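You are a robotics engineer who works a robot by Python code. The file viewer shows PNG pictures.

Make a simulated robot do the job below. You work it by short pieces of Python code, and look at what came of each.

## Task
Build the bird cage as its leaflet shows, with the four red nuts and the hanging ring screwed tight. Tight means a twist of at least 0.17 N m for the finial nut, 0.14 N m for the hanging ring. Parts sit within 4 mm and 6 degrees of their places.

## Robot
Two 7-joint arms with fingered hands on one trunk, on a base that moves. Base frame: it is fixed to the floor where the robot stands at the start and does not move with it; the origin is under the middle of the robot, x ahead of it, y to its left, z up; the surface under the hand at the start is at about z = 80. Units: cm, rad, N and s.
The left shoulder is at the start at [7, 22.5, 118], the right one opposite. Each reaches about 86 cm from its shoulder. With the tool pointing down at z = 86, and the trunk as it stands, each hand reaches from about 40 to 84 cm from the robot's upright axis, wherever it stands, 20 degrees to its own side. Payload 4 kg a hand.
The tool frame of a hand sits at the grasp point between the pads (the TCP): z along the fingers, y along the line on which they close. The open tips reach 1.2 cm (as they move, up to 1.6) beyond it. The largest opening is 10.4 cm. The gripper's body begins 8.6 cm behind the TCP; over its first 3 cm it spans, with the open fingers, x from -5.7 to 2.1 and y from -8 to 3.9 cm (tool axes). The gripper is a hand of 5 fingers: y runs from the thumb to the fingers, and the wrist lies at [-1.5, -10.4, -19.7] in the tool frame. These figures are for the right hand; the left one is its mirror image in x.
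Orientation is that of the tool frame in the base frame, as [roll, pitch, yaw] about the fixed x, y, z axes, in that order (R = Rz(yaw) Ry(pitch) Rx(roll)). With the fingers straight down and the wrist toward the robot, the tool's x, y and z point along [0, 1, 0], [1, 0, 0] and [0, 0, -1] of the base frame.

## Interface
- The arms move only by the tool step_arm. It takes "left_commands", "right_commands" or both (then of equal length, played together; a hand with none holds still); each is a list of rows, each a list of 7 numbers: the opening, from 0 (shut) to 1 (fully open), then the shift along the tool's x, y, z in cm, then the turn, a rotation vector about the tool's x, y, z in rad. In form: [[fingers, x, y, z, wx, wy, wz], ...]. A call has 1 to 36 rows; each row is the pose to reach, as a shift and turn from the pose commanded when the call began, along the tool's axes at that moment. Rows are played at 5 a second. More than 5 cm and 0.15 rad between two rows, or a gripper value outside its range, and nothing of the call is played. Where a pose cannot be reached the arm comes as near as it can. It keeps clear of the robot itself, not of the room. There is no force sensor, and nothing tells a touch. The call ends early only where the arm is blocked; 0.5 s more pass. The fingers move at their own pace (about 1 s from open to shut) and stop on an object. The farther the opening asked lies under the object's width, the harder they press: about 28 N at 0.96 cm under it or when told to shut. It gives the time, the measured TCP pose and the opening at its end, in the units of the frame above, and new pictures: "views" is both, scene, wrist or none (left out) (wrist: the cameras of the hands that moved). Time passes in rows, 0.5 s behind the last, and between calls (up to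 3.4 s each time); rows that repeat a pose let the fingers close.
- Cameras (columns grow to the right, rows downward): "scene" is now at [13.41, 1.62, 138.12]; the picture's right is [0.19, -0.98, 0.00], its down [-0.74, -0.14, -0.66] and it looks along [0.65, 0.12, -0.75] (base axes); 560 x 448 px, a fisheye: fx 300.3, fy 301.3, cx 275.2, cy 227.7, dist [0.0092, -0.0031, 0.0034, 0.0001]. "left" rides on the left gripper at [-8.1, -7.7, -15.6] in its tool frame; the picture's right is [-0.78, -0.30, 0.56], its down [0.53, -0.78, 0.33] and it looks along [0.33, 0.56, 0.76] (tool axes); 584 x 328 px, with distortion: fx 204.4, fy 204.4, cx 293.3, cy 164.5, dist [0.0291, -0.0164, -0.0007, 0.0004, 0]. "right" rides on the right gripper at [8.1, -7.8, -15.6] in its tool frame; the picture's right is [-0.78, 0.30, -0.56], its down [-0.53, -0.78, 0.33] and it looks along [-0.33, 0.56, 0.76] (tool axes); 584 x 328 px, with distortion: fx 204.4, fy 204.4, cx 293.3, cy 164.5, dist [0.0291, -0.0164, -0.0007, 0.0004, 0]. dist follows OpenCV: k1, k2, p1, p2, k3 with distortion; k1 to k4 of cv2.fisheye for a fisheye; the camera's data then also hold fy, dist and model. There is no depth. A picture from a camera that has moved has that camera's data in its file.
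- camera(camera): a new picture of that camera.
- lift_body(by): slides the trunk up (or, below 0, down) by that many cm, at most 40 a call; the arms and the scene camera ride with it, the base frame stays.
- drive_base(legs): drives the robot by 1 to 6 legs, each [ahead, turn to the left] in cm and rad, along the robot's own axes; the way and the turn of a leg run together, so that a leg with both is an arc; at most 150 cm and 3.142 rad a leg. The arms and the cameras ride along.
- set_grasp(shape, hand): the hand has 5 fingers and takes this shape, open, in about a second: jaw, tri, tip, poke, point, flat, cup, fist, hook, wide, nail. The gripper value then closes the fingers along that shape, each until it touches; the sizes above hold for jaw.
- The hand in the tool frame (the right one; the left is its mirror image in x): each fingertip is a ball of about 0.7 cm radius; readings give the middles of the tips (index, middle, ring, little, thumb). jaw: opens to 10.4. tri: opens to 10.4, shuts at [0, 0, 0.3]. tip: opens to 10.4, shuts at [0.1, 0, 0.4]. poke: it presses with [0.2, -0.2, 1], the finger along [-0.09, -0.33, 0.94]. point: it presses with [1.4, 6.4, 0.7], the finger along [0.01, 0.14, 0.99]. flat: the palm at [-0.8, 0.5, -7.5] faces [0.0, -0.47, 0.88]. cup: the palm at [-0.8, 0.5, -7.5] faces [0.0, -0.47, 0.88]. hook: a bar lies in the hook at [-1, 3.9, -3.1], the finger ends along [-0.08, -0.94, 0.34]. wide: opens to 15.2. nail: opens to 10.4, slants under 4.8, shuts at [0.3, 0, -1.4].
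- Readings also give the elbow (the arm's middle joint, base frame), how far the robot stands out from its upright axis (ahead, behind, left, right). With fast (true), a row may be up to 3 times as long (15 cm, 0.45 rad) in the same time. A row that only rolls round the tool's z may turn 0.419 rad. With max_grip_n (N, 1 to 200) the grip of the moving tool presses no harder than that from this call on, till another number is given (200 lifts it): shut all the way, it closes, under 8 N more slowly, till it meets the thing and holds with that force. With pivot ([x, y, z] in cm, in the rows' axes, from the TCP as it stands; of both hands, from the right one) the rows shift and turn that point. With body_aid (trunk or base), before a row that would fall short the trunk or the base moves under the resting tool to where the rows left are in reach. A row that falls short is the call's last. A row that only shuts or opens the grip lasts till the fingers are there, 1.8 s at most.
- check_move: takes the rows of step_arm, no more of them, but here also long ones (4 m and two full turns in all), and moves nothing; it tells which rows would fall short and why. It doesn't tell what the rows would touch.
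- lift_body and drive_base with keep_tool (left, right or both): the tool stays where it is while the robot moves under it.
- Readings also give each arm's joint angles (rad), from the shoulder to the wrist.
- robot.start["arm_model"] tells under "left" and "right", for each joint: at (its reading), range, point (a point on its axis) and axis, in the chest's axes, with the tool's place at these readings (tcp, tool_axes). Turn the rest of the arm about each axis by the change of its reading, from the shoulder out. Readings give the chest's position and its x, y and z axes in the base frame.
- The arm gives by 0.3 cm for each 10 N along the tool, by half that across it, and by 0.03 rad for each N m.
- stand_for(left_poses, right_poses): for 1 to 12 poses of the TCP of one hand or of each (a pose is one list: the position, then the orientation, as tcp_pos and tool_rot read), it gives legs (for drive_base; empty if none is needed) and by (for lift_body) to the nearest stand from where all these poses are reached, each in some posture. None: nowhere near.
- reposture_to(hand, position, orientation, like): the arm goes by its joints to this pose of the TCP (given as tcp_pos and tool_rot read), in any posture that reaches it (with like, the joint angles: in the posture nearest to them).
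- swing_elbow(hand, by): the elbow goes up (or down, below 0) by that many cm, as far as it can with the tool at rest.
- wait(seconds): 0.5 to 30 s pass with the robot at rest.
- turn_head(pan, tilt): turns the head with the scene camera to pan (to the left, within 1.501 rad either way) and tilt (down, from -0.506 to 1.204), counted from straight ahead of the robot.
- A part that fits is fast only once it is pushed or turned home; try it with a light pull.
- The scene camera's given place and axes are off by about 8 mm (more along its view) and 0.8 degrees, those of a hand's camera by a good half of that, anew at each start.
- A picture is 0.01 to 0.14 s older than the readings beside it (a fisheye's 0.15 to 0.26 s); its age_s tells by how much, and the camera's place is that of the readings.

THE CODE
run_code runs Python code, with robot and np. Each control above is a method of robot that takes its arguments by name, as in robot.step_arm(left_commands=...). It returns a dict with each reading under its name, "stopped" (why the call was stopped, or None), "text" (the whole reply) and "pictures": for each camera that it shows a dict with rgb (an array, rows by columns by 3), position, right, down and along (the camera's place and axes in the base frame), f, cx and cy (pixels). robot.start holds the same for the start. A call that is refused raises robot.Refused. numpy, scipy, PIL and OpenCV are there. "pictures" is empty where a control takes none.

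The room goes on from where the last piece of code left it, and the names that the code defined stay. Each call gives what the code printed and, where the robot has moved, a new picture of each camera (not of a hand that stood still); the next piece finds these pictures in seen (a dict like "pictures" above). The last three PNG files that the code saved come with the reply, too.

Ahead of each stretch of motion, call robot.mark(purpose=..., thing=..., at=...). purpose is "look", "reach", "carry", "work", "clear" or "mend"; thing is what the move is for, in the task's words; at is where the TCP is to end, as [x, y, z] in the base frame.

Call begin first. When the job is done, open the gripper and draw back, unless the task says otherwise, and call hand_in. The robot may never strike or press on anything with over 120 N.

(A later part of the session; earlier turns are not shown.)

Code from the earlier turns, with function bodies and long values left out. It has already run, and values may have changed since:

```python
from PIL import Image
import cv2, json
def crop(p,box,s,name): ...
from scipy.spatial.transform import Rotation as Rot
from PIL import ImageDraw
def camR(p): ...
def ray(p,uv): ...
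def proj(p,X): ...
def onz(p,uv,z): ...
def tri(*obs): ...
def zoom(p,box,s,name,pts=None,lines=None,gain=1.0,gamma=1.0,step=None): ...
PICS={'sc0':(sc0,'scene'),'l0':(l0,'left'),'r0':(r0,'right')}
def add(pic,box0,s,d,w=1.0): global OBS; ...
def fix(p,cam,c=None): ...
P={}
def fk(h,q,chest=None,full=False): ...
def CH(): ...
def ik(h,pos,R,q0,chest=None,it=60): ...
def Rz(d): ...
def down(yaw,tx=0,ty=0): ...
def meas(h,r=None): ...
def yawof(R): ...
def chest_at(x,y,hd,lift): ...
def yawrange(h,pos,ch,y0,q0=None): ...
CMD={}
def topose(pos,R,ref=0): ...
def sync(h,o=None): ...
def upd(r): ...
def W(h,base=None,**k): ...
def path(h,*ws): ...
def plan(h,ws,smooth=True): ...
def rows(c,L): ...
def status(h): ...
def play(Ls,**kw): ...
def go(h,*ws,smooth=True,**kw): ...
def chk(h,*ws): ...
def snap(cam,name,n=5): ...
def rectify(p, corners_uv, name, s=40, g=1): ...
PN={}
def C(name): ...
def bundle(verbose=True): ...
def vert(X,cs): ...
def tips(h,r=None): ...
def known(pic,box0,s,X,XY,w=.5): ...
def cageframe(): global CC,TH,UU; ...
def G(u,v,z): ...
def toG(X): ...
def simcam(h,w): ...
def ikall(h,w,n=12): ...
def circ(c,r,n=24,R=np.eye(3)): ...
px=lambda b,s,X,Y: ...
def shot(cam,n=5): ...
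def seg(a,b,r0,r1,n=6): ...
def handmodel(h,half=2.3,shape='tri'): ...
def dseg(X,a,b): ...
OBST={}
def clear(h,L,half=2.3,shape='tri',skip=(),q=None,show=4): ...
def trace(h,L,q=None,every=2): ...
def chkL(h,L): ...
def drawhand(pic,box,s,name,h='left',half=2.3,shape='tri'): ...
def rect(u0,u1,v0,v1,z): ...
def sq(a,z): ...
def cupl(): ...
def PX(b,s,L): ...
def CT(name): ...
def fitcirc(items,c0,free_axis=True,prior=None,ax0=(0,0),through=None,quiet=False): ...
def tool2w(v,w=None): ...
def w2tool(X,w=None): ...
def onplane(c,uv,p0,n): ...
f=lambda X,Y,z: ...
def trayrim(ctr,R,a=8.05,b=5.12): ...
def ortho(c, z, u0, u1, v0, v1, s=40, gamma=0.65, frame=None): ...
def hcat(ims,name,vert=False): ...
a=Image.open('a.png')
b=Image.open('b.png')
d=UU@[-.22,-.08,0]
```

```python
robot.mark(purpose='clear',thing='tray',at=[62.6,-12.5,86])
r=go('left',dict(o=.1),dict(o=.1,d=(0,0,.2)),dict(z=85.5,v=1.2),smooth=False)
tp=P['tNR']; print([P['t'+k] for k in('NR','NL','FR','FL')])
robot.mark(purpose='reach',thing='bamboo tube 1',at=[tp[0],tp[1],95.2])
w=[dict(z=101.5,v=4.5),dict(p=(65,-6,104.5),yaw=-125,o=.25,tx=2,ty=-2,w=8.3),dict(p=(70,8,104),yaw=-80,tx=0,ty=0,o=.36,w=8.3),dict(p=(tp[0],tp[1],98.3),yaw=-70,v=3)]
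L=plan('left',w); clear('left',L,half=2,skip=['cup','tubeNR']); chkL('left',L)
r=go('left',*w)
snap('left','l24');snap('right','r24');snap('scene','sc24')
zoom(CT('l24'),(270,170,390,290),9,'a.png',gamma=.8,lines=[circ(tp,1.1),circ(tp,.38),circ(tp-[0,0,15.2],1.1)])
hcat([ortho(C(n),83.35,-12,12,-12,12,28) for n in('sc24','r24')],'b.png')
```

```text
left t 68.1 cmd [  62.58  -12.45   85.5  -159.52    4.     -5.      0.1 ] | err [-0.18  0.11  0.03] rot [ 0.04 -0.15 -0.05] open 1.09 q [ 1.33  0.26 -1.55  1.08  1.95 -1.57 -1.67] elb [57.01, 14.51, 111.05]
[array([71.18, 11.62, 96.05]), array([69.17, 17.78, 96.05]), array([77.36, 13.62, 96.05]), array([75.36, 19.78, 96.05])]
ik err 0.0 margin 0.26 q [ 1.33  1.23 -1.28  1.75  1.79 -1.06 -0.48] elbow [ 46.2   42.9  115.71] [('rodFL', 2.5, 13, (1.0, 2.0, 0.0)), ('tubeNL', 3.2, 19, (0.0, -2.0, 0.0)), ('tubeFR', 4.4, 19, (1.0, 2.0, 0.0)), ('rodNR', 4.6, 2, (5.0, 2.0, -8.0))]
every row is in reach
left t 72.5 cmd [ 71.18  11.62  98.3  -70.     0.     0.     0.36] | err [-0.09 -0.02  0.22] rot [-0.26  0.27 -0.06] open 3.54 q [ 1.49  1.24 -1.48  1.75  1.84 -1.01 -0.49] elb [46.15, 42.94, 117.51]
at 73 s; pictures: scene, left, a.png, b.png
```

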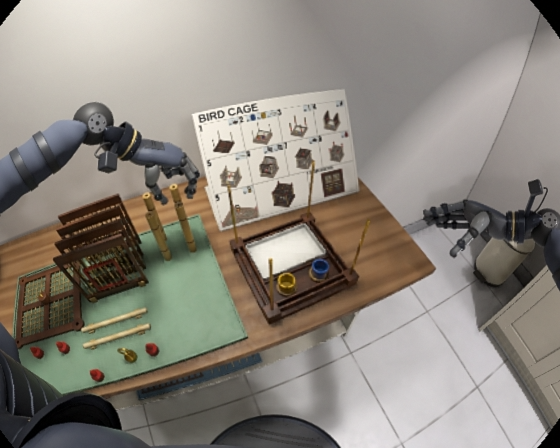

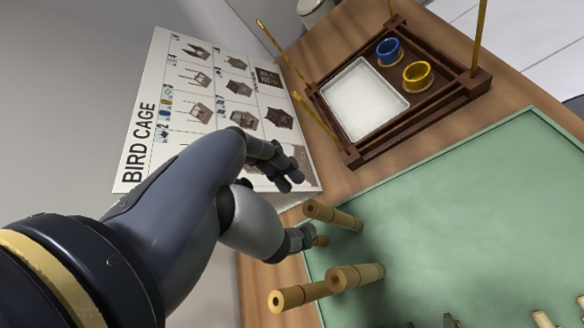

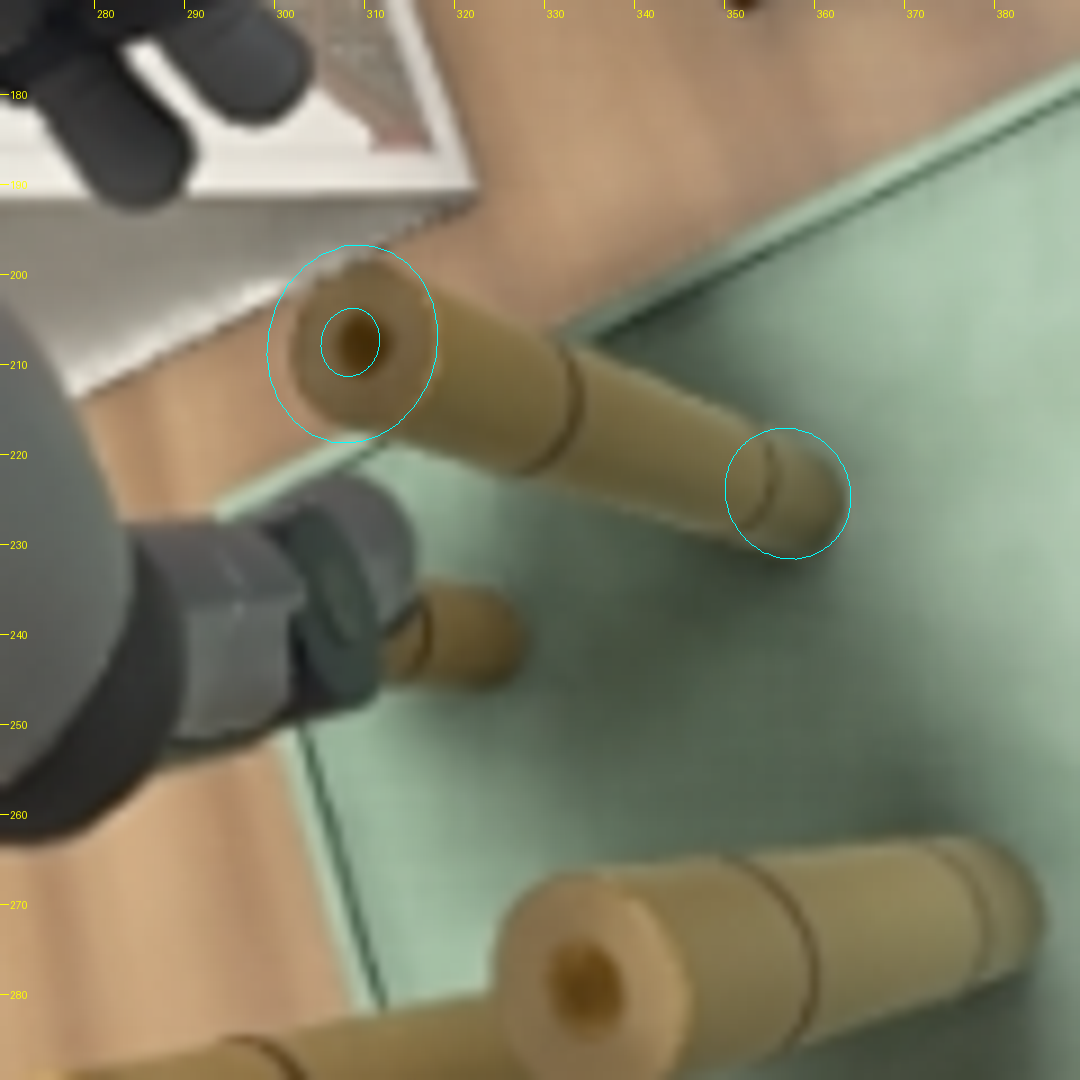

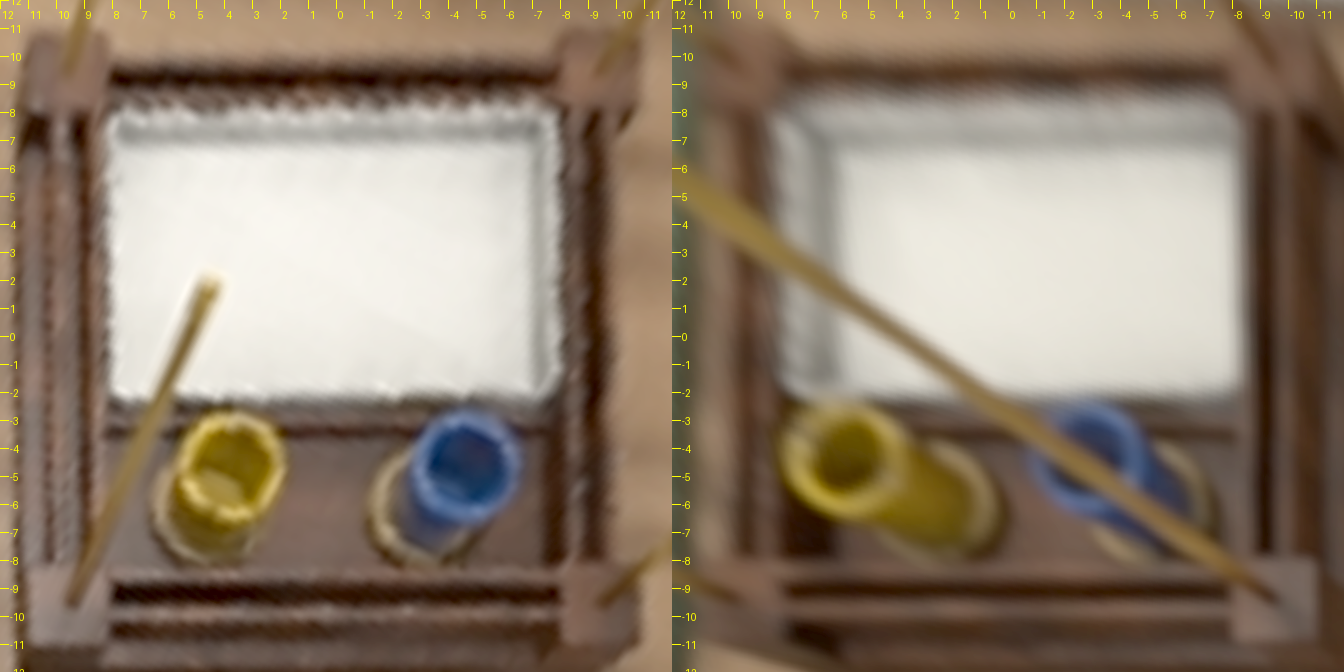

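```python
add('l24',(270,170),9,dict(tNR=(361,340),tNL=(585,987)))
tq=onz(CT('l24'),px((270,170),9,361,340),96.05); print(tq,w2tool(tq))
def strip(c,xy,z0,z1,hw=2.5,s=40,gamma=.7,marks=(),raw=False):
    d=np.array([xy[0],xy[1],0])-c['position']; d[2]=0; d/=np.linalg.norm(d); n=np.array([d[1],-d[0],0])
    ss,zz=np.meshgrid(-hw+(np.arange(int(2*hw*s))+.5)/s,z1-(np.arange(int((z1-z0)*s))+.5)/s)
    X=np.array([xy[0],xy[1],0])+ss.ravel()[:,None]*n+zz.ravel()[:,None]*[0,0,1]
    uv=proj(c,X).reshape(*ss.shape,2).astype(np.float32)
    a=cv2.remap(c['rgb'].astype(np.float32),uv[...,0],uv[...,1],cv2.INTER_CUBIC).clip(0,255)
    if raw: return a,ss[0],zz[:,0],n
    im=Image.fromarray((255*(a/255.)**gamma).astype(np.uint8)); dr=ImageDraw.Draw(im)
    for z in range(int(np.ceil(z0)),int(z1)+1): Y=(z1-z)*s; dr.line([0,Y,6,Y],fill='cyan'); dr.text((8,Y-5),str(z),fill='cyan')
    for m in marks:
        for Y in range(0,im.height,12): dr.line([(m+hw)*s,Y,(m+hw)*s,Y+2],fill='cyan')
    dr.line([im.width-1,0,im.width-1,im.height],fill='black')
    return im
def grab_tube(tq,yaw):
    g=np.array(tq)-down(yaw)@[0,.12,0]
    go('left',dict(p=(g[0],g[1],97),v=1.5,o=.3),dict(z=95.15,v=1.2))
    r=go('left',dict(o=.13),max_grip_n=8); print(r['left_fingertips'])
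grab_tube(tq,-70)
snap('left','l25')
robot.mark(purpose='carry',thing='bamboo tube 1',at=[P['rFR'][0],P['rFR'][1],97.7])
r=go('left',dict(z=98,v=1.5)); print(r['left_fingertips'])
snap('left','l26');snap('right','r26');snap('scene','sc26')
ax=tool2w([0,.12,0])
hcat([strip(c,ax,81,100,s=50,marks=(-.97,.97)) for c in(CT('l25'),CT('l26'),C('r26'),C('sc26'))],'a.png')
```

```text
[71.04 11.61 96.05] [-0.13 -0.04  2.25]
left t 73.8 cmd [ 71.    11.72  95.15 -70.     0.     0.     0.3 ] | err [-0.07  0.13  0.13] rot [-0.26  0.27 -0.18] open 3.13 q [ 1.43  1.25 -1.49  1.75  1.83 -0.94 -0.52] elb [46.03, 43.27, 116.69]
left t 75.3 cmd [ 71.    11.72  95.15 -70.     0.     0.     0.13] | err [-0.07  0.11  0.15] rot [-0.22  0.16 -0.18] open 1.46 q [ 1.43  1.25 -1.49  1.75  1.83 -0.94 -0.52] elb [46.03, 43.27, 116.69]
[[-0.88, 1.19, 0.37], [0.91, 1.33, 0.27], [2.5, -0.7, -6.02], [3.54, -0.69, -6.59], [-0.02, -1.48, 0.25]]
left t 76.2 cmd [ 71.    11.72  98.   -70.     0.     0.     0.13] | err [-0.04  0.14  0.15] rot [-0.26  0.27 -0.06] open 1.32 q [ 1.47  1.25 -1.46  1.76  1.84 -1.01 -0.5 ] elb [46.18, 43.19, 117.37]
[[-0.98, 1.21, 0.35], [0.74, 1.37, 0.38], [2.54, -0.62, -6.02], [3.61, -0.83, -6.43], [-0.02, -1.58, 0.31]]
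at 76 s; pictures: scene, left, a.png
```

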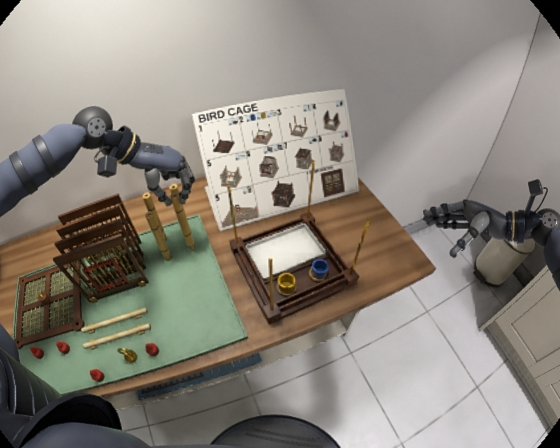

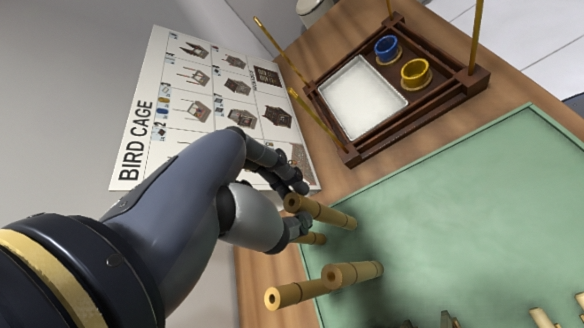

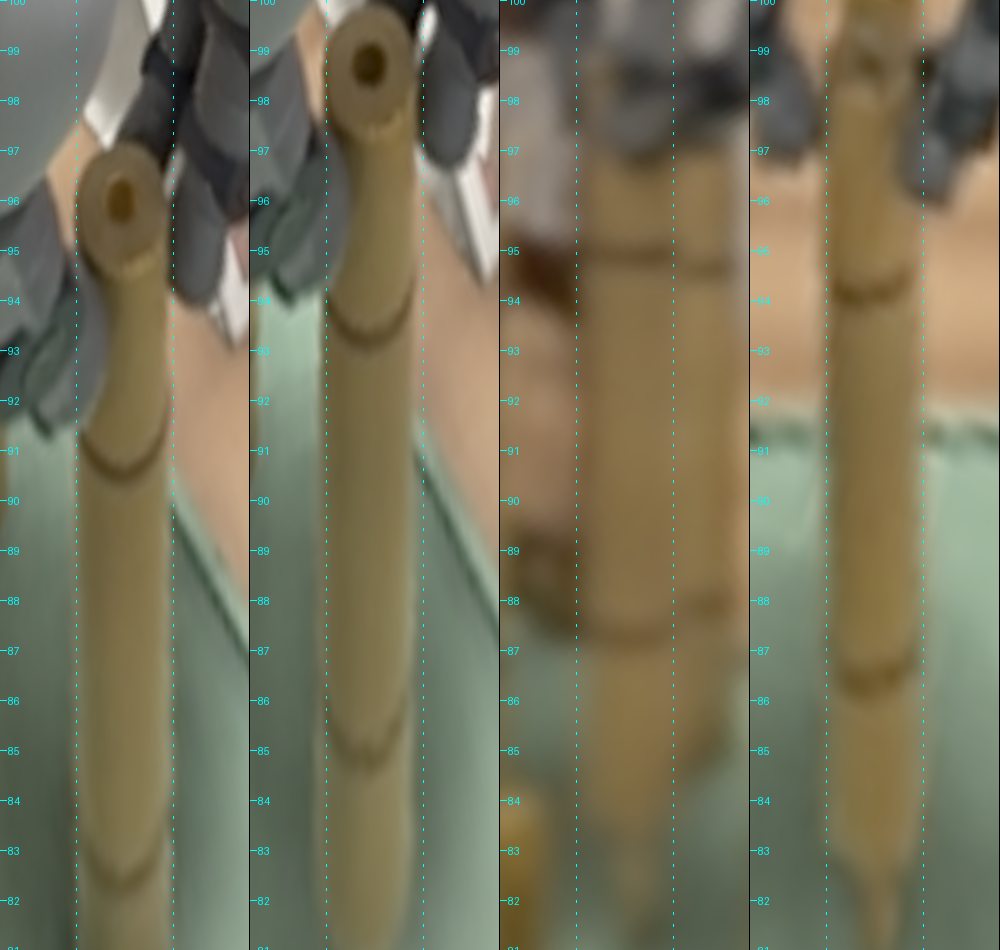

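```python
OBST.pop('tubeNR')
def over_rod(k,yaw,z=115.7,dy=.08):
    g=P['r'+k]*.5+P['b'+k]*.5-down(yaw)@[0,dy,0]; return np.array([g[0],g[1],z])
g=over_rod('FR',-65)
w=[dict(d=(0,-.5,10),v=4),dict(p=(73,6,117.5),v=4),dict(p=(g[0],g[1]+2,117.5),yaw=-65,v=4),dict(p=g,v=1.5)]
L=plan('left',w); clear('left',L,half=1.5,skip=['cup']); chkL('left',L)
r=go('left',*w)
def look3(n,k,z0=96,z1=110,s=60,hw=2.2):
    snap('left','l%d'%n);snap('right','r%d'%n);snap('scene','sc%d'%n)
    ax=P['r'+k]*.5+P['b'+k]*.5
    hcat([strip(c,ax,z0,z1,hw=hw,s=s,marks=(-.9,0,.9)) for c in(CT('l%d'%n),C('r%d'%n),C('sc%d'%n))],'a.png')
look3(27,'FR')
```

```text
ik err 0.0 margin 0.59 q [ 1.76  0.34 -1.32  1.07  1.62 -1.29 -0.07] elbow [ 57.52  16.96 124.52] [('tubeNL', 3.8, 0, (0.0, -2.0, 0.0)), ('tubeFR', 4.6, 0, (1.0, 2.0, 0.0)), ('tubeFL', 6.8, 0, (0.0, -2.0, 0.0)), ('rodFL', 7.1, 0, (-1.0, 3.0, -4.0))]
every row is in reach
left t 79.9 cmd [ 76.56 -17.43 115.7  -65.     0.     0.     0.13] | err [-0.04  0.07  0.07] rot [0.11 0.24 0.04] open 1.38 q [ 1.81  0.35 -1.44  1.08  1.72 -1.23 -0.07] elb [57.29, 17.58, 126.13]
at 80 s; pictures: scene, left, a.png
```

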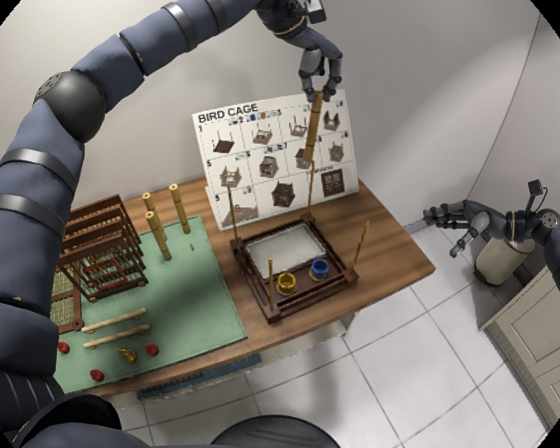

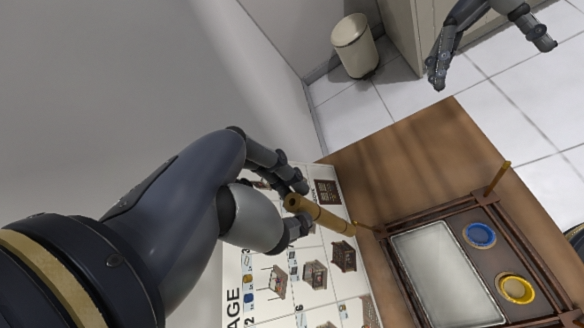

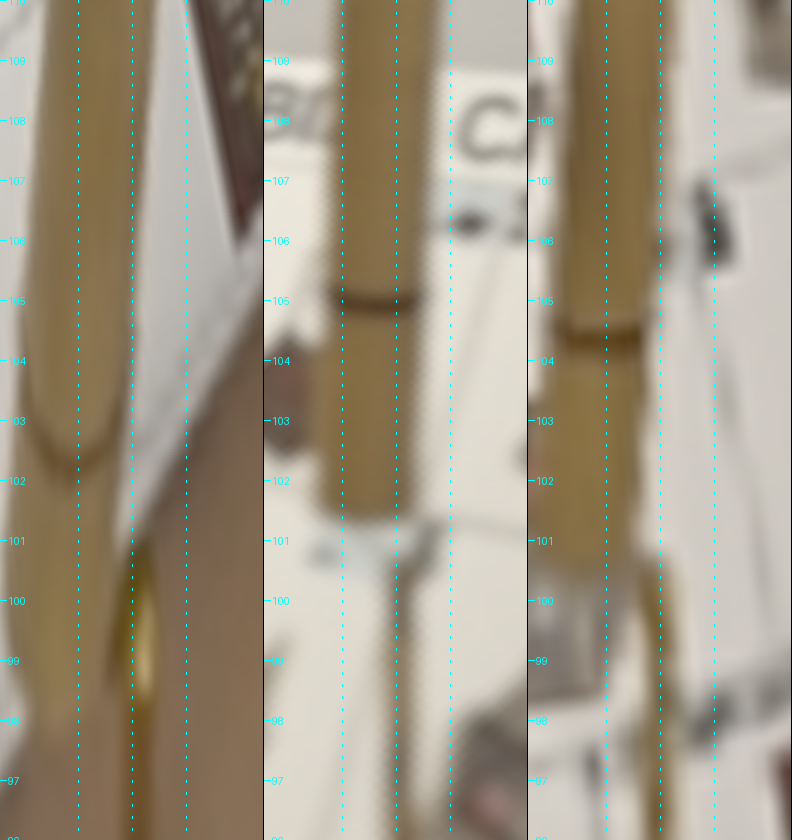

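```python
from scipy.ndimage import gaussian_filter1d, map_coordinates
def linefit(c,xy,z0,z1,rad,srange=1.8,slope=.12,dr=(-.15,.12),s0=0.):
    a,ss,zz,n=strip(c,xy,z0,z1,hw=3.5,s=25,raw=True)
    g=np.linalg.norm(gaussian_filter1d(a,1.5,axis=1,order=1),axis=2); g=np.sqrt(g)
    def sc(x):
        cen=x[0]+x[1]*(zz-z0); rows_=np.arange(len(zz))
        return sum(map_coordinates(g,[rows_,(cen+sg*x[2]-ss[0])*25],order=1,mode='nearest').mean() for sg in(-1,1))
    best=max(((sc((o,k,r_)),o,k,r_) for o in np.arange(s0-srange,s0+srange+.01,.08) for k in (np.arange(-slope,slope+.001,.012) if slope else [0]) for r_ in(rad+dr[0]/2,rad,rad+dr[1]/2)))
    from scipy.optimize import minimize
    f=(lambda x:-sc((x[0],x[1]*.1,x[2]))) if slope else (lambda x:-sc((x[0],0,x[2]))+x[1]**2)
    x0=np.array([best[1],best[2]*10,best[3]]); r=minimize(f,x0,method='Nelder-Mead',options=dict(initial_simplex=np.r_[[x0],x0+.04*np.eye(3)],xatol=.002))
    return np.array([r.x[0],r.x[1]*.1*(slope>0),r.x[2]]),n
def tubefit(n,k,zb=101.3,use=(0,1,2),zr=(94,99.5),z1=110.5,zl=100.5):
    ax=P['r'+k]*.5+P['b'+k]*.5; cams=[CT('l%d'%n),C('r%d'%n),C('sc%d'%n)]; A=[];ims=[]; offs=[]
    for i,c in enumerate(cams):
        z0=zb+.6 if i else zl
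        x,nn=linefit(c,ax,z0,z1,.9)
        ro,_=linefit(c,ax,*(zr if i else (zr[0]-3,zr[1]-2.2)),.28,srange=.4,slope=0,dr=(-.05,.1))
        offs.append(ro[0]); print(['left','right','scene'][i],'tube',x,'rod',ro,'n',nn)
        pa=np.r_[ax[:2],z0]+nn*(x[0]-ro[0]); pb=np.r_[ax[:2],z1]+nn*(x[0]-ro[0]+x[1]*(z1-z0))
        N=np.cross(pa-c['position'],pb-c['position']); N/=np.linalg.norm(N)
        if i in use: A.append((N,N@pa))
        im=strip(c,ax,93,114,hw=2.5,s=50); d=ImageDraw.Draw(im)
        for sg in(-1,1):
            d.line([(2.5+x[0]+sg*x[2])*50,(114-z0)*50,(2.5+x[0]+sg*x[2]+x[1]*(z1-z0))*50,(114-z1)*50],fill='cyan')
            d.line([(2.5+ro[0]+sg*ro[2])*50,(114-93)*50,(2.5+ro[0]+sg*ro[2])*50,(114-97)*50],fill='cyan')
        ims.append(im)
    hcat(ims,'a.png'); out=[]
    for z in(zb,CMD['left'][2]-.35):
        M=np.array([a[0][:2] for a in A]); b=np.array([a[1]-a[0][2]*z for a in A]); s=np.linalg.lstsq(M,b,rcond=None)[0]; out.append(np.r_[s,z]); print('z',z,'offset from rod',s-ax[:2],'res',M@s-b)
    print('top in tool',w2tool(out[1]),'foot in tool',w2tool(out[0]))
    return out[0],out[1],ax
ft,tp_,ax=tubefit(27,'FR')
```

```text
left tube [-1.22  0.08  0.94] rod [0.1  0.   0.26] n [-0.32 -0.95  0.  ]
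right tube [-0.52  0.05  0.86] rod [0.06 0.   0.22] n [ 0.79 -0.62  0.  ]
scene tube [-1.27  0.09  0.93] rod [-0.02  0.    0.22] n [-0.26 -0.97  0.  ]
z 101.3 offset from rod [0.23 1.28] res [-0.   -0.    0.01]
z 115.35000000000001 offset from rod [0.2  0.09] res [ 0.04  0.01 -0.04]
top in tool [0.22 0.09 0.35] foot in tool [ 0.75 -0.98 14.4 ]
at 80 s; pictures: a.png
```

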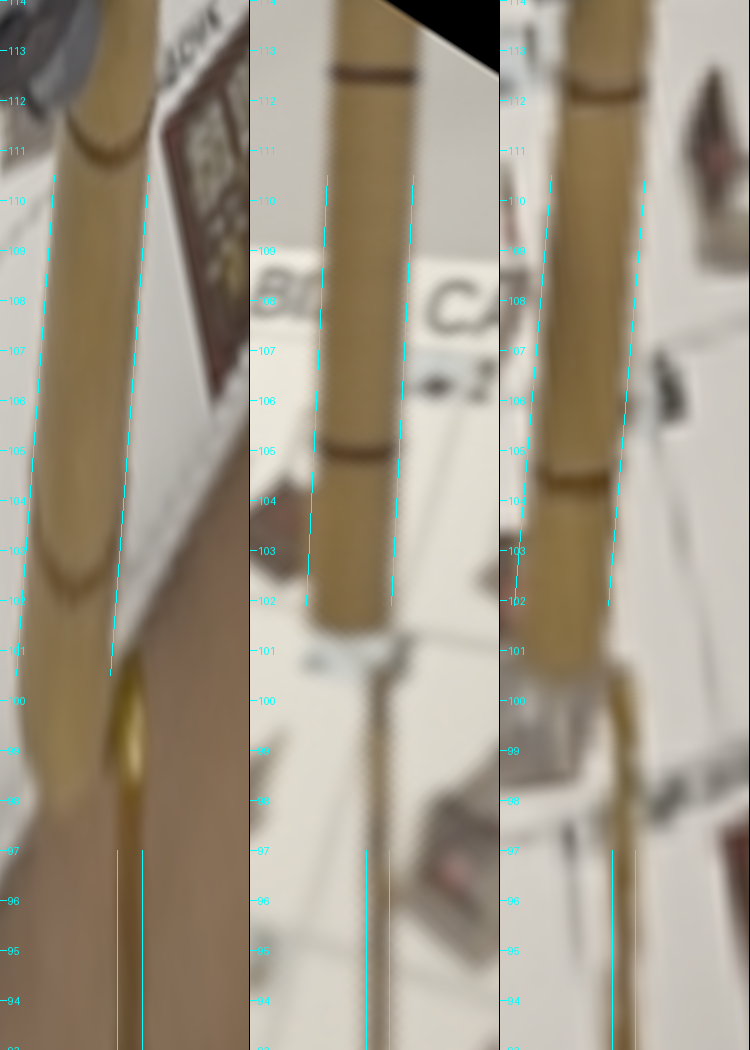

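```python
def align(ft,tp_,tgt,gain=1.):
    a=(tp_-ft)/np.linalg.norm(tp_-ft); v=np.cross(a,[0,0,1]); Q=Rot.from_rotvec(v*gain).as_matrix()
    w=CMD['left']; R=down(*w[3:6]); Rn=Q@R; pos=np.array(tgt)-Rn@w2tool(ft); x=topose(pos,Rn,w[3])
    return dict(p=x[:3],yaw=x[3],tx=x[4],ty=x[5])
a=align(ft,tp_,[ax[0],ax[1],101.1]); print(a)
r=go('left',dict(v=.6,w=2,**a))
look3(28,'FR'); ft,tp_,ax=tubefit(28,'FR',zb=101.1)
```

```text
{'p': array([ 76.36, -17.49, 115.55]), 'yaw': np.float64(-65.08174889332777), 'tx': np.float64(-4.351910606708911), 'ty': np.float64(-2.151265535737737)}
left t 81.4 cmd [ 76.36 -17.49 115.55 -65.08  -4.35  -2.15   0.13] | err [ 0.01  0.08 -0.05] rot [-0.09  0.11  0.06] open 1.4 q [ 1.79  0.41 -1.43  1.15  1.74 -1.14 -0.05] elb [57.23, 19.23, 125.13]
left tube [ 0.9  -0.06  0.96] rod [-0.02  0.    0.26] n [-0.41 -0.91  0.  ]
right tube [ 0.42 -0.02  0.9 ] rod [0.08 0.   0.24] n [ 0.79 -0.62  0.  ]
scene tube [-0.2   0.01  0.9 ] rod [-0.01  0.    0.23] n [-0.26 -0.97  0.  ]
z 101.1 offset from rod [ 0.08 -0.39] res [-0.54 -0.06  0.56]
z 115.20106843494645 offset from rod [-0.02 -0.03] res [-0.06 -0.01  0.06]
top in tool [0.19 0.1  0.35] foot in tool [ 0.65 -0.6  14.43]
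at 81 s; pictures: scene, left, a.png
```

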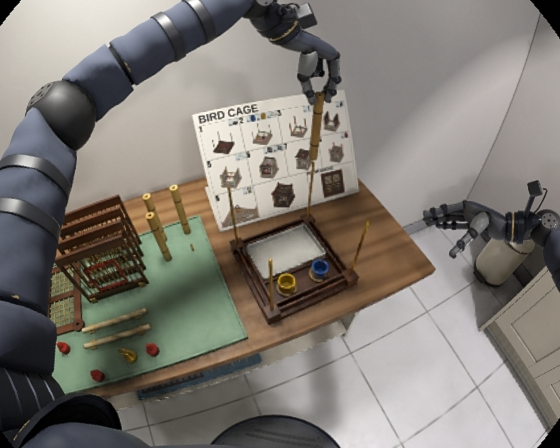

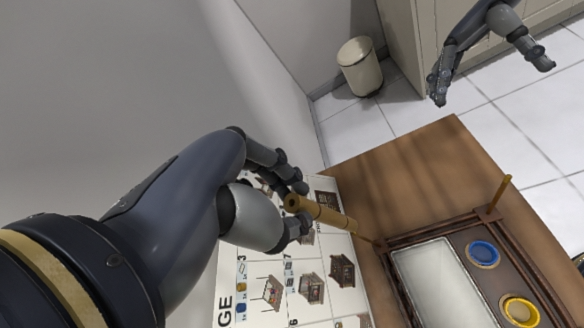

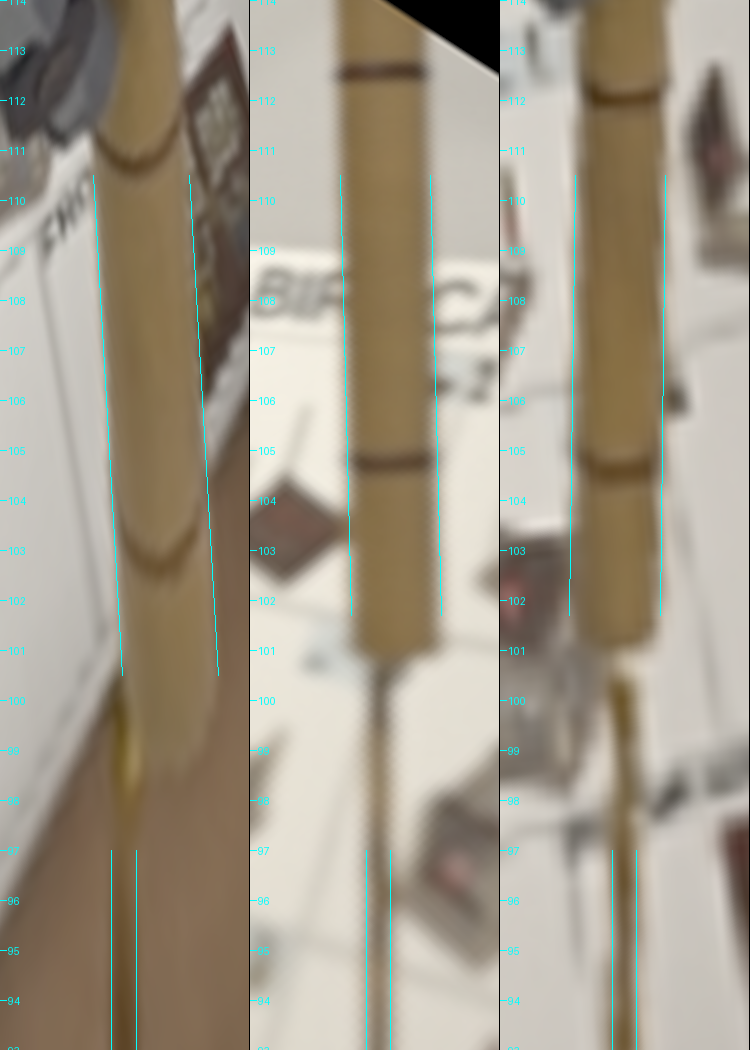

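```python
for i in range(8):
    r=robot.camera(camera='left'); p=r['pictures']['left']; p['cmd']={h:CMD[h].copy() for h in CMD}; PICS['tmp']=(p,'left')
    print(r.get('time_s'),p['age_s'],linefit(CT('tmp'),ax,100.5,110.5,.9)[0])
print(r['text'][:300])
```

```text
None 0.03 [ 0.91 -0.06  0.96]
None 0.03 [ 0.9  -0.06  0.96]
None 0.03 [ 0.9  -0.06  0.96]
None 0.03 [ 0.9  -0.06  0.96]
None 0.03 [ 0.9  -0.06  0.96]
None 0.03 [ 0.9  -0.06  0.96]
None 0.03 [ 0.9  -0.06  0.96]
None 0.03 [ 0.9  -0.06  0.96]
taken
at 81 s; pictures: none, as the robot has not moved
```

```python
look3(28,'FR'); ft,tp_,ax=tubefit(28,'FR',zb=101.1); print([PICS[n][0]['age_s'] for n in('l28','r28','sc28')])
```

```text
left tube [ 0.9  -0.06  0.96] rod [-0.02  0.    0.26] n [-0.41 -0.91  0.  ]
right tube [ 0.42 -0.02  0.9 ] rod [0.08 0.   0.24] n [ 0.79 -0.62  0.  ]
scene tube [-0.2   0.01  0.9 ] rod [-0.02  0.    0.22] n [-0.26 -0.97  0.  ]
z 101.1 offset from rod [ 0.07 -0.4 ] res [-0.54 -0.06  0.55]
z 115.20106843494645 offset from rod [-0.01 -0.03] res [-0.05 -0.01  0.05]
top in tool [0.19 0.11 0.35] foot in tool [ 0.65 -0.59 14.43]
[0.03, 0.034, 0.214]
at 81 s; pictures: a.png
```

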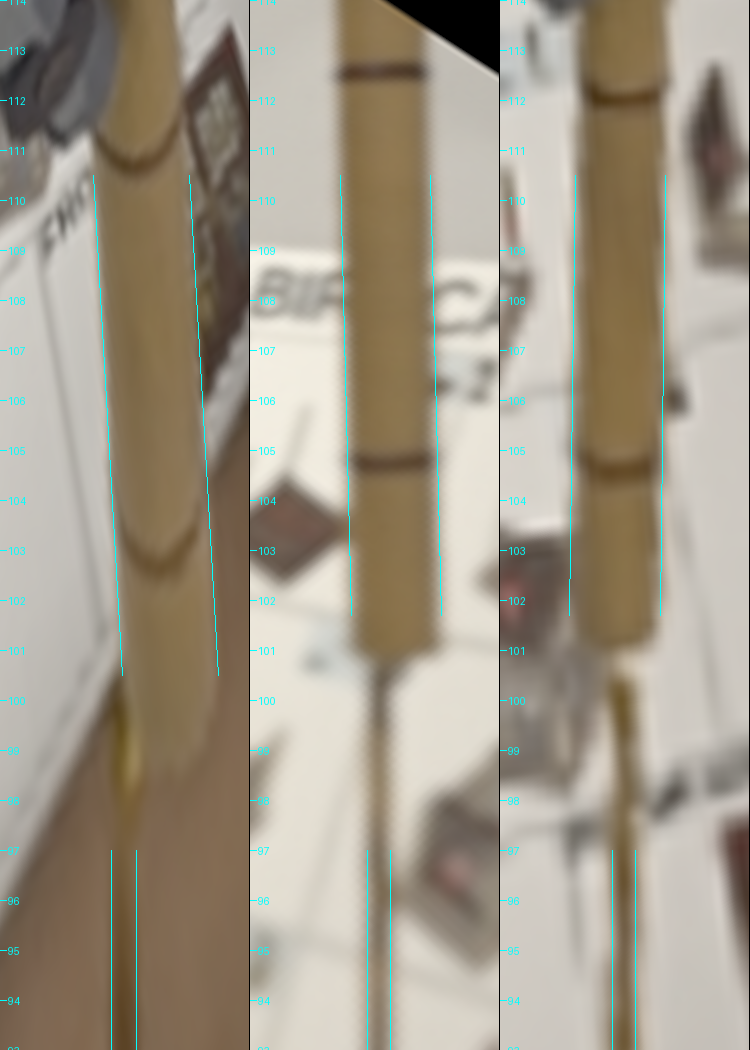

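```python
r=go('left',dict(o=.095),max_grip_n=10); print(r['left_fingertips'])
look3(29,'FR'); ft,tp_,ax=tubefit(29,'FR',zb=101.1)
```

```text
left t 82.1 cmd [ 76.36 -17.49 115.55 -65.08  -4.35  -2.15   0.1 ] | err [ 0.03  0.09 -0.04] rot [-0.09  0.11  0.06] open 1.28 q [ 1.79  0.41 -1.43  1.15  1.74 -1.14 -0.05] elb [57.23, 19.23, 125.13]
[[-0.9, 1.01, 0.26], [0.98, 1.25, 0.35], [2.46, -0.66, -6.36], [3.52, -0.63, -6.81], [-0.11, -1.31, 0.35]]
left tube [ 0.66 -0.04  0.95] rod [-0.02  0.    0.22] n [-0.41 -0.91  0.  ]
right tube [ 0.51 -0.03  0.89] rod [0.06 0.   0.22] n [ 0.79 -0.62  0.  ]
scene tube [ 0.72 -0.06  0.9 ] rod [0.   0.   0.24] n [-0.26 -0.97  0.  ]
z 101.1 offset from rod [ 0.01 -0.74] res [ 0.03  0.   -0.03]
z 115.20106843494645 offset from rod [ 0.03 -0.02] res [-0.07 -0.01  0.07]
top in tool [0.24 0.11 0.35] foot in tool [ 0.45 -0.31 14.46]
at 82 s; pictures: scene, a.png
```

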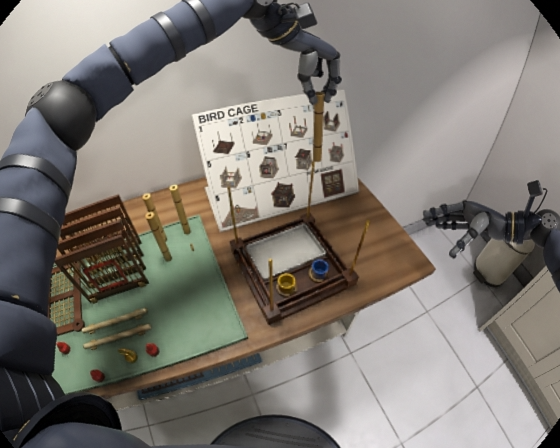

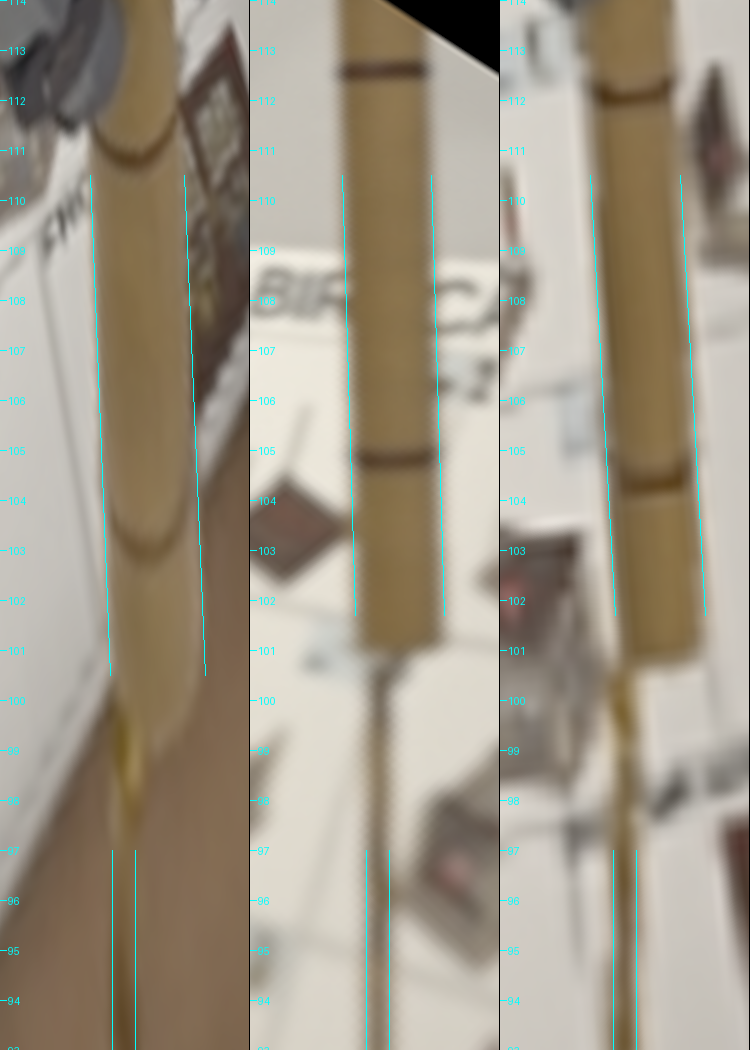

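```python
r=upd(robot.wait(seconds=.5)); print(r['left_fingertips'],r['left_opening'],r['time_s'])
look3(30,'FR'); ft,tp_,ax=tubefit(30,'FR',zb=101.1)
```

```text
[[-0.95, 1.06, 0.38], [0.78, 1.26, 0.33], [2.44, -0.43, -6.49], [3.73, -0.39, -7.08], [0.01, -1.39, 0.33]] 1.15 82.6
left tube [ 0.43 -0.02  0.94] rod [0.   0.   0.24] n [-0.41 -0.91  0.  ]
right tube [ 0.54 -0.03  0.89] rod [0.06 0.   0.22] n [ 0.79 -0.62  0.  ]
scene tube [ 0.52 -0.04  0.89] rod [-0.    0.    0.24] n [-0.26 -0.97  0.  ]
z 101.1 offset from rod [ 0.18 -0.57] res [ 0.04  0.01 -0.04]
z 115.20106843494645 offset from rod [ 0.03 -0.03] res [-0.08 -0.01  0.08]
top in tool [0.24 0.12 0.35] foot in tool [ 0.68 -0.39 14.45]
at 83 s; pictures: scene, a.png
```

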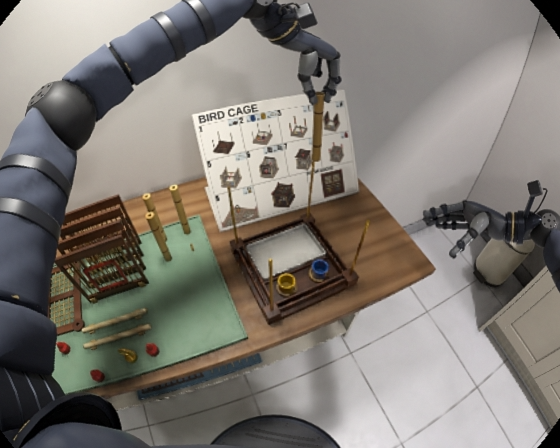

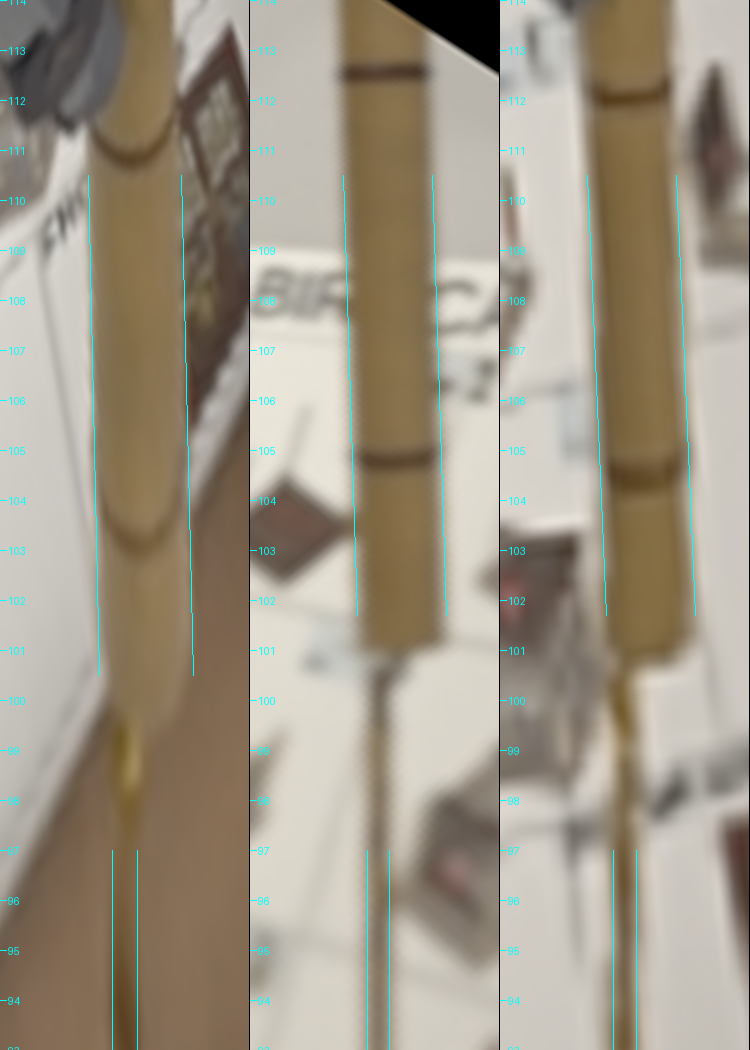

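```python
r=upd(robot.wait(seconds=.7)); print(r['left_fingertips'],r['left_opening'],r['time_s'])
look3(31,'FR'); ft,tp_,ax=tubefit(31,'FR',zb=101.1)
```

```text
[[-0.95, 1.06, 0.38], [0.86, 1.28, 0.26], [2.59, -0.52, -6.62], [3.73, -0.39, -7.08], [0.01, -1.39, 0.33]] 1.21 83.3
left tube [ 0.33 -0.02  0.92] rod [0.   0.   0.24] n [-0.41 -0.91  0.  ]
right tube [ 0.7  -0.04  0.88] rod [0.06 0.   0.22] n [ 0.78 -0.62  0.  ]
scene tube [ 0.46 -0.04  0.89] rod [-0.    0.    0.24] n [-0.26 -0.97  0.  ]
z 101.1 offset from rod [ 0.41 -0.56] res [ 0.03  0.01 -0.04]
z 115.20106843494645 offset from rod [0.06 0.03] res [-0.1  -0.02  0.1 ]
top in tool [0.28 0.08 0.35] foot in tool [ 0.89 -0.3  14.45]
at 83 s; pictures: scene, a.png
```

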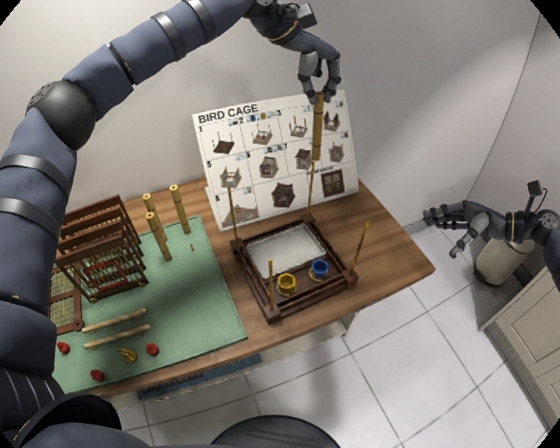

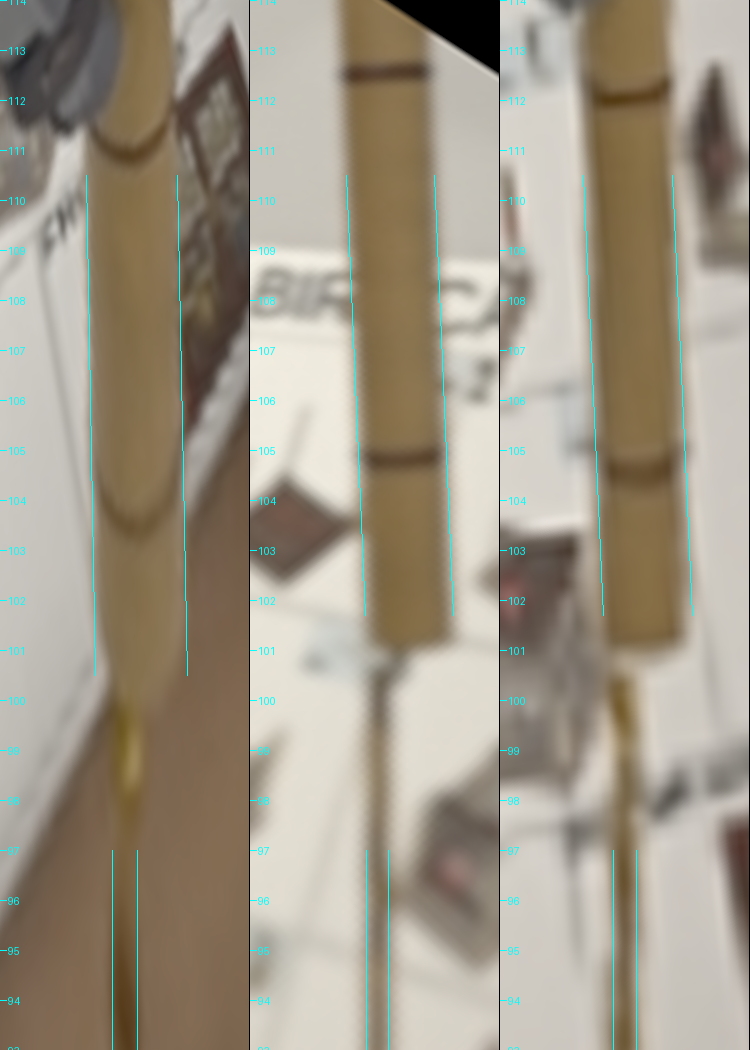

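```python
d=np.r_[ax[:2]-ft[:2],-.1]-down(-65)@[.13,0,0]
r=go('left',dict(d=d,v=.4),smooth=False)
look3(32,'FR'); ft,tp_,ax=tubefit(32,'FR',zb=101.0)
```

```text
left t 84.3 cmd [ 75.83 -16.98 115.45 -65.08  -4.35  -2.15   0.1 ] | err [-0.02  0.02  0.04] rot [-0.09  0.11  0.06] open 1.21 q [ 1.79  0.44 -1.43  1.2   1.74 -1.14 -0.03] elb [57.56, 20.35, 125.1]
left tube [ 0.14 -0.02  0.99] rod [ 0.04 -0.    0.24] n [-0.43 -0.9   0.  ]
right tube [ 0.01 -0.05  0.88] rod [ 0.06 -0.    0.22] n [ 0.79 -0.62  0.  ]
scene tube [ 0.01 -0.03  0.93] rod [-0.02 -0.    0.22] n [-0.26 -0.97  0.  ]
z 101.0 offset from rod [-0.07 -0.05] res [-0.01 -0.    0.02]
z 115.10106843494646 offset from rod [-0.5   0.47] res [-0.01 -0.    0.01]
top in tool [0.23 0.13 0.35] foot in tool [ 0.93 -0.29 14.45]
at 84 s; pictures: scene, left, a.png
```

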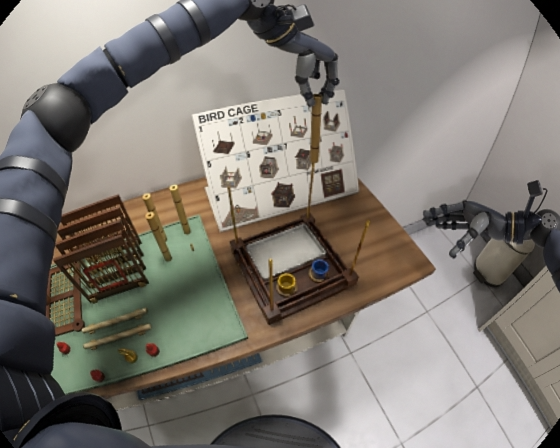

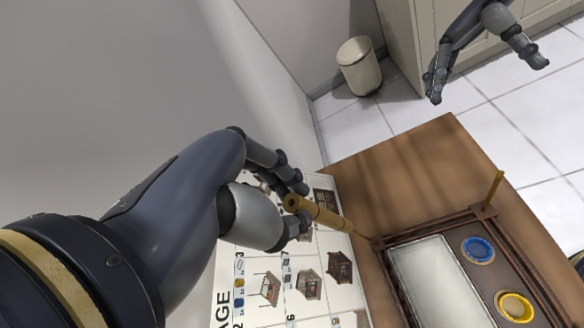

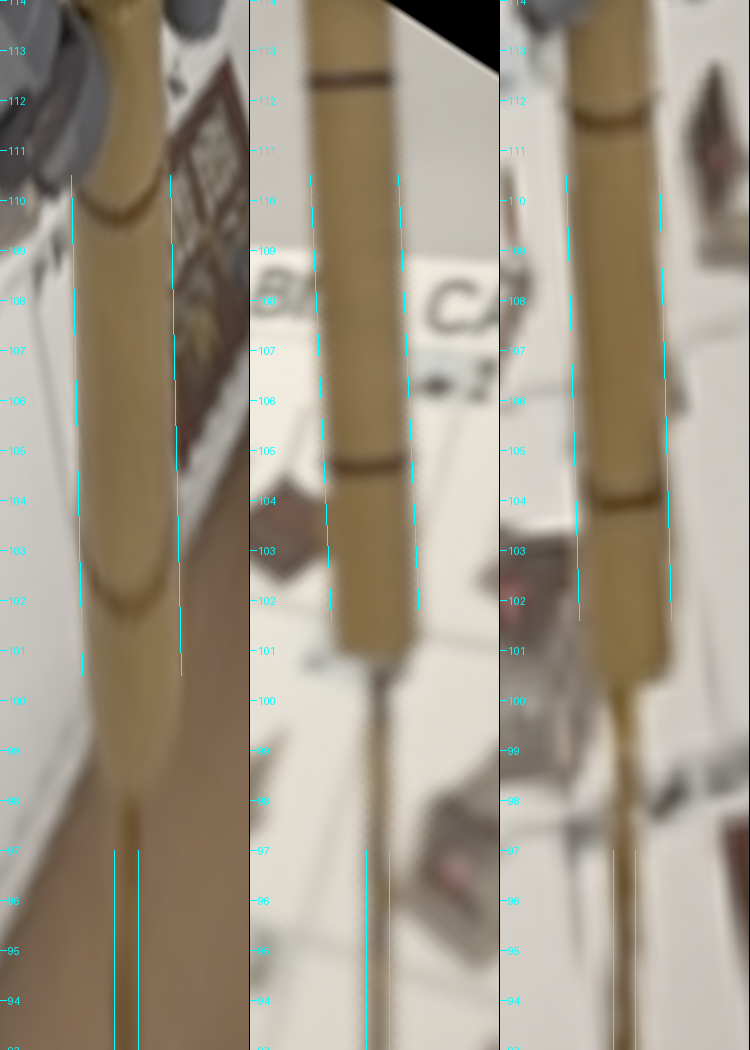

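```python
r=go('left',dict(d=(.04,.05,-.3),v=.3),dict(d=(0,0,-.8),v=.4),dict(d=(.46,-.5,-.9),v=.6),smooth=False); print(r['left_fingertips'])
look3(33,'FR',z0=94,z1=115,s=45)
```

```text
left t 86.0 cmd [ 76.33 -17.43 113.45 -65.08  -4.35  -2.15   0.1 ] | err [-0.08 -0.03  0.34] rot [-0.1  -0.02  0.07] open 1.24 q [ 1.76  0.43 -1.43  1.19  1.72 -1.11 -0.04] elb [57.27, 19.92, 124.49]
[[-0.75, 0.63, 0.12], [0.75, 1.4, 0.33], [2.48, -0.39, -6.52], [3.72, -0.55, -7.08], [-0.17, -1.12, 0.17]]
at 86 s; pictures: scene, left, a.png
```

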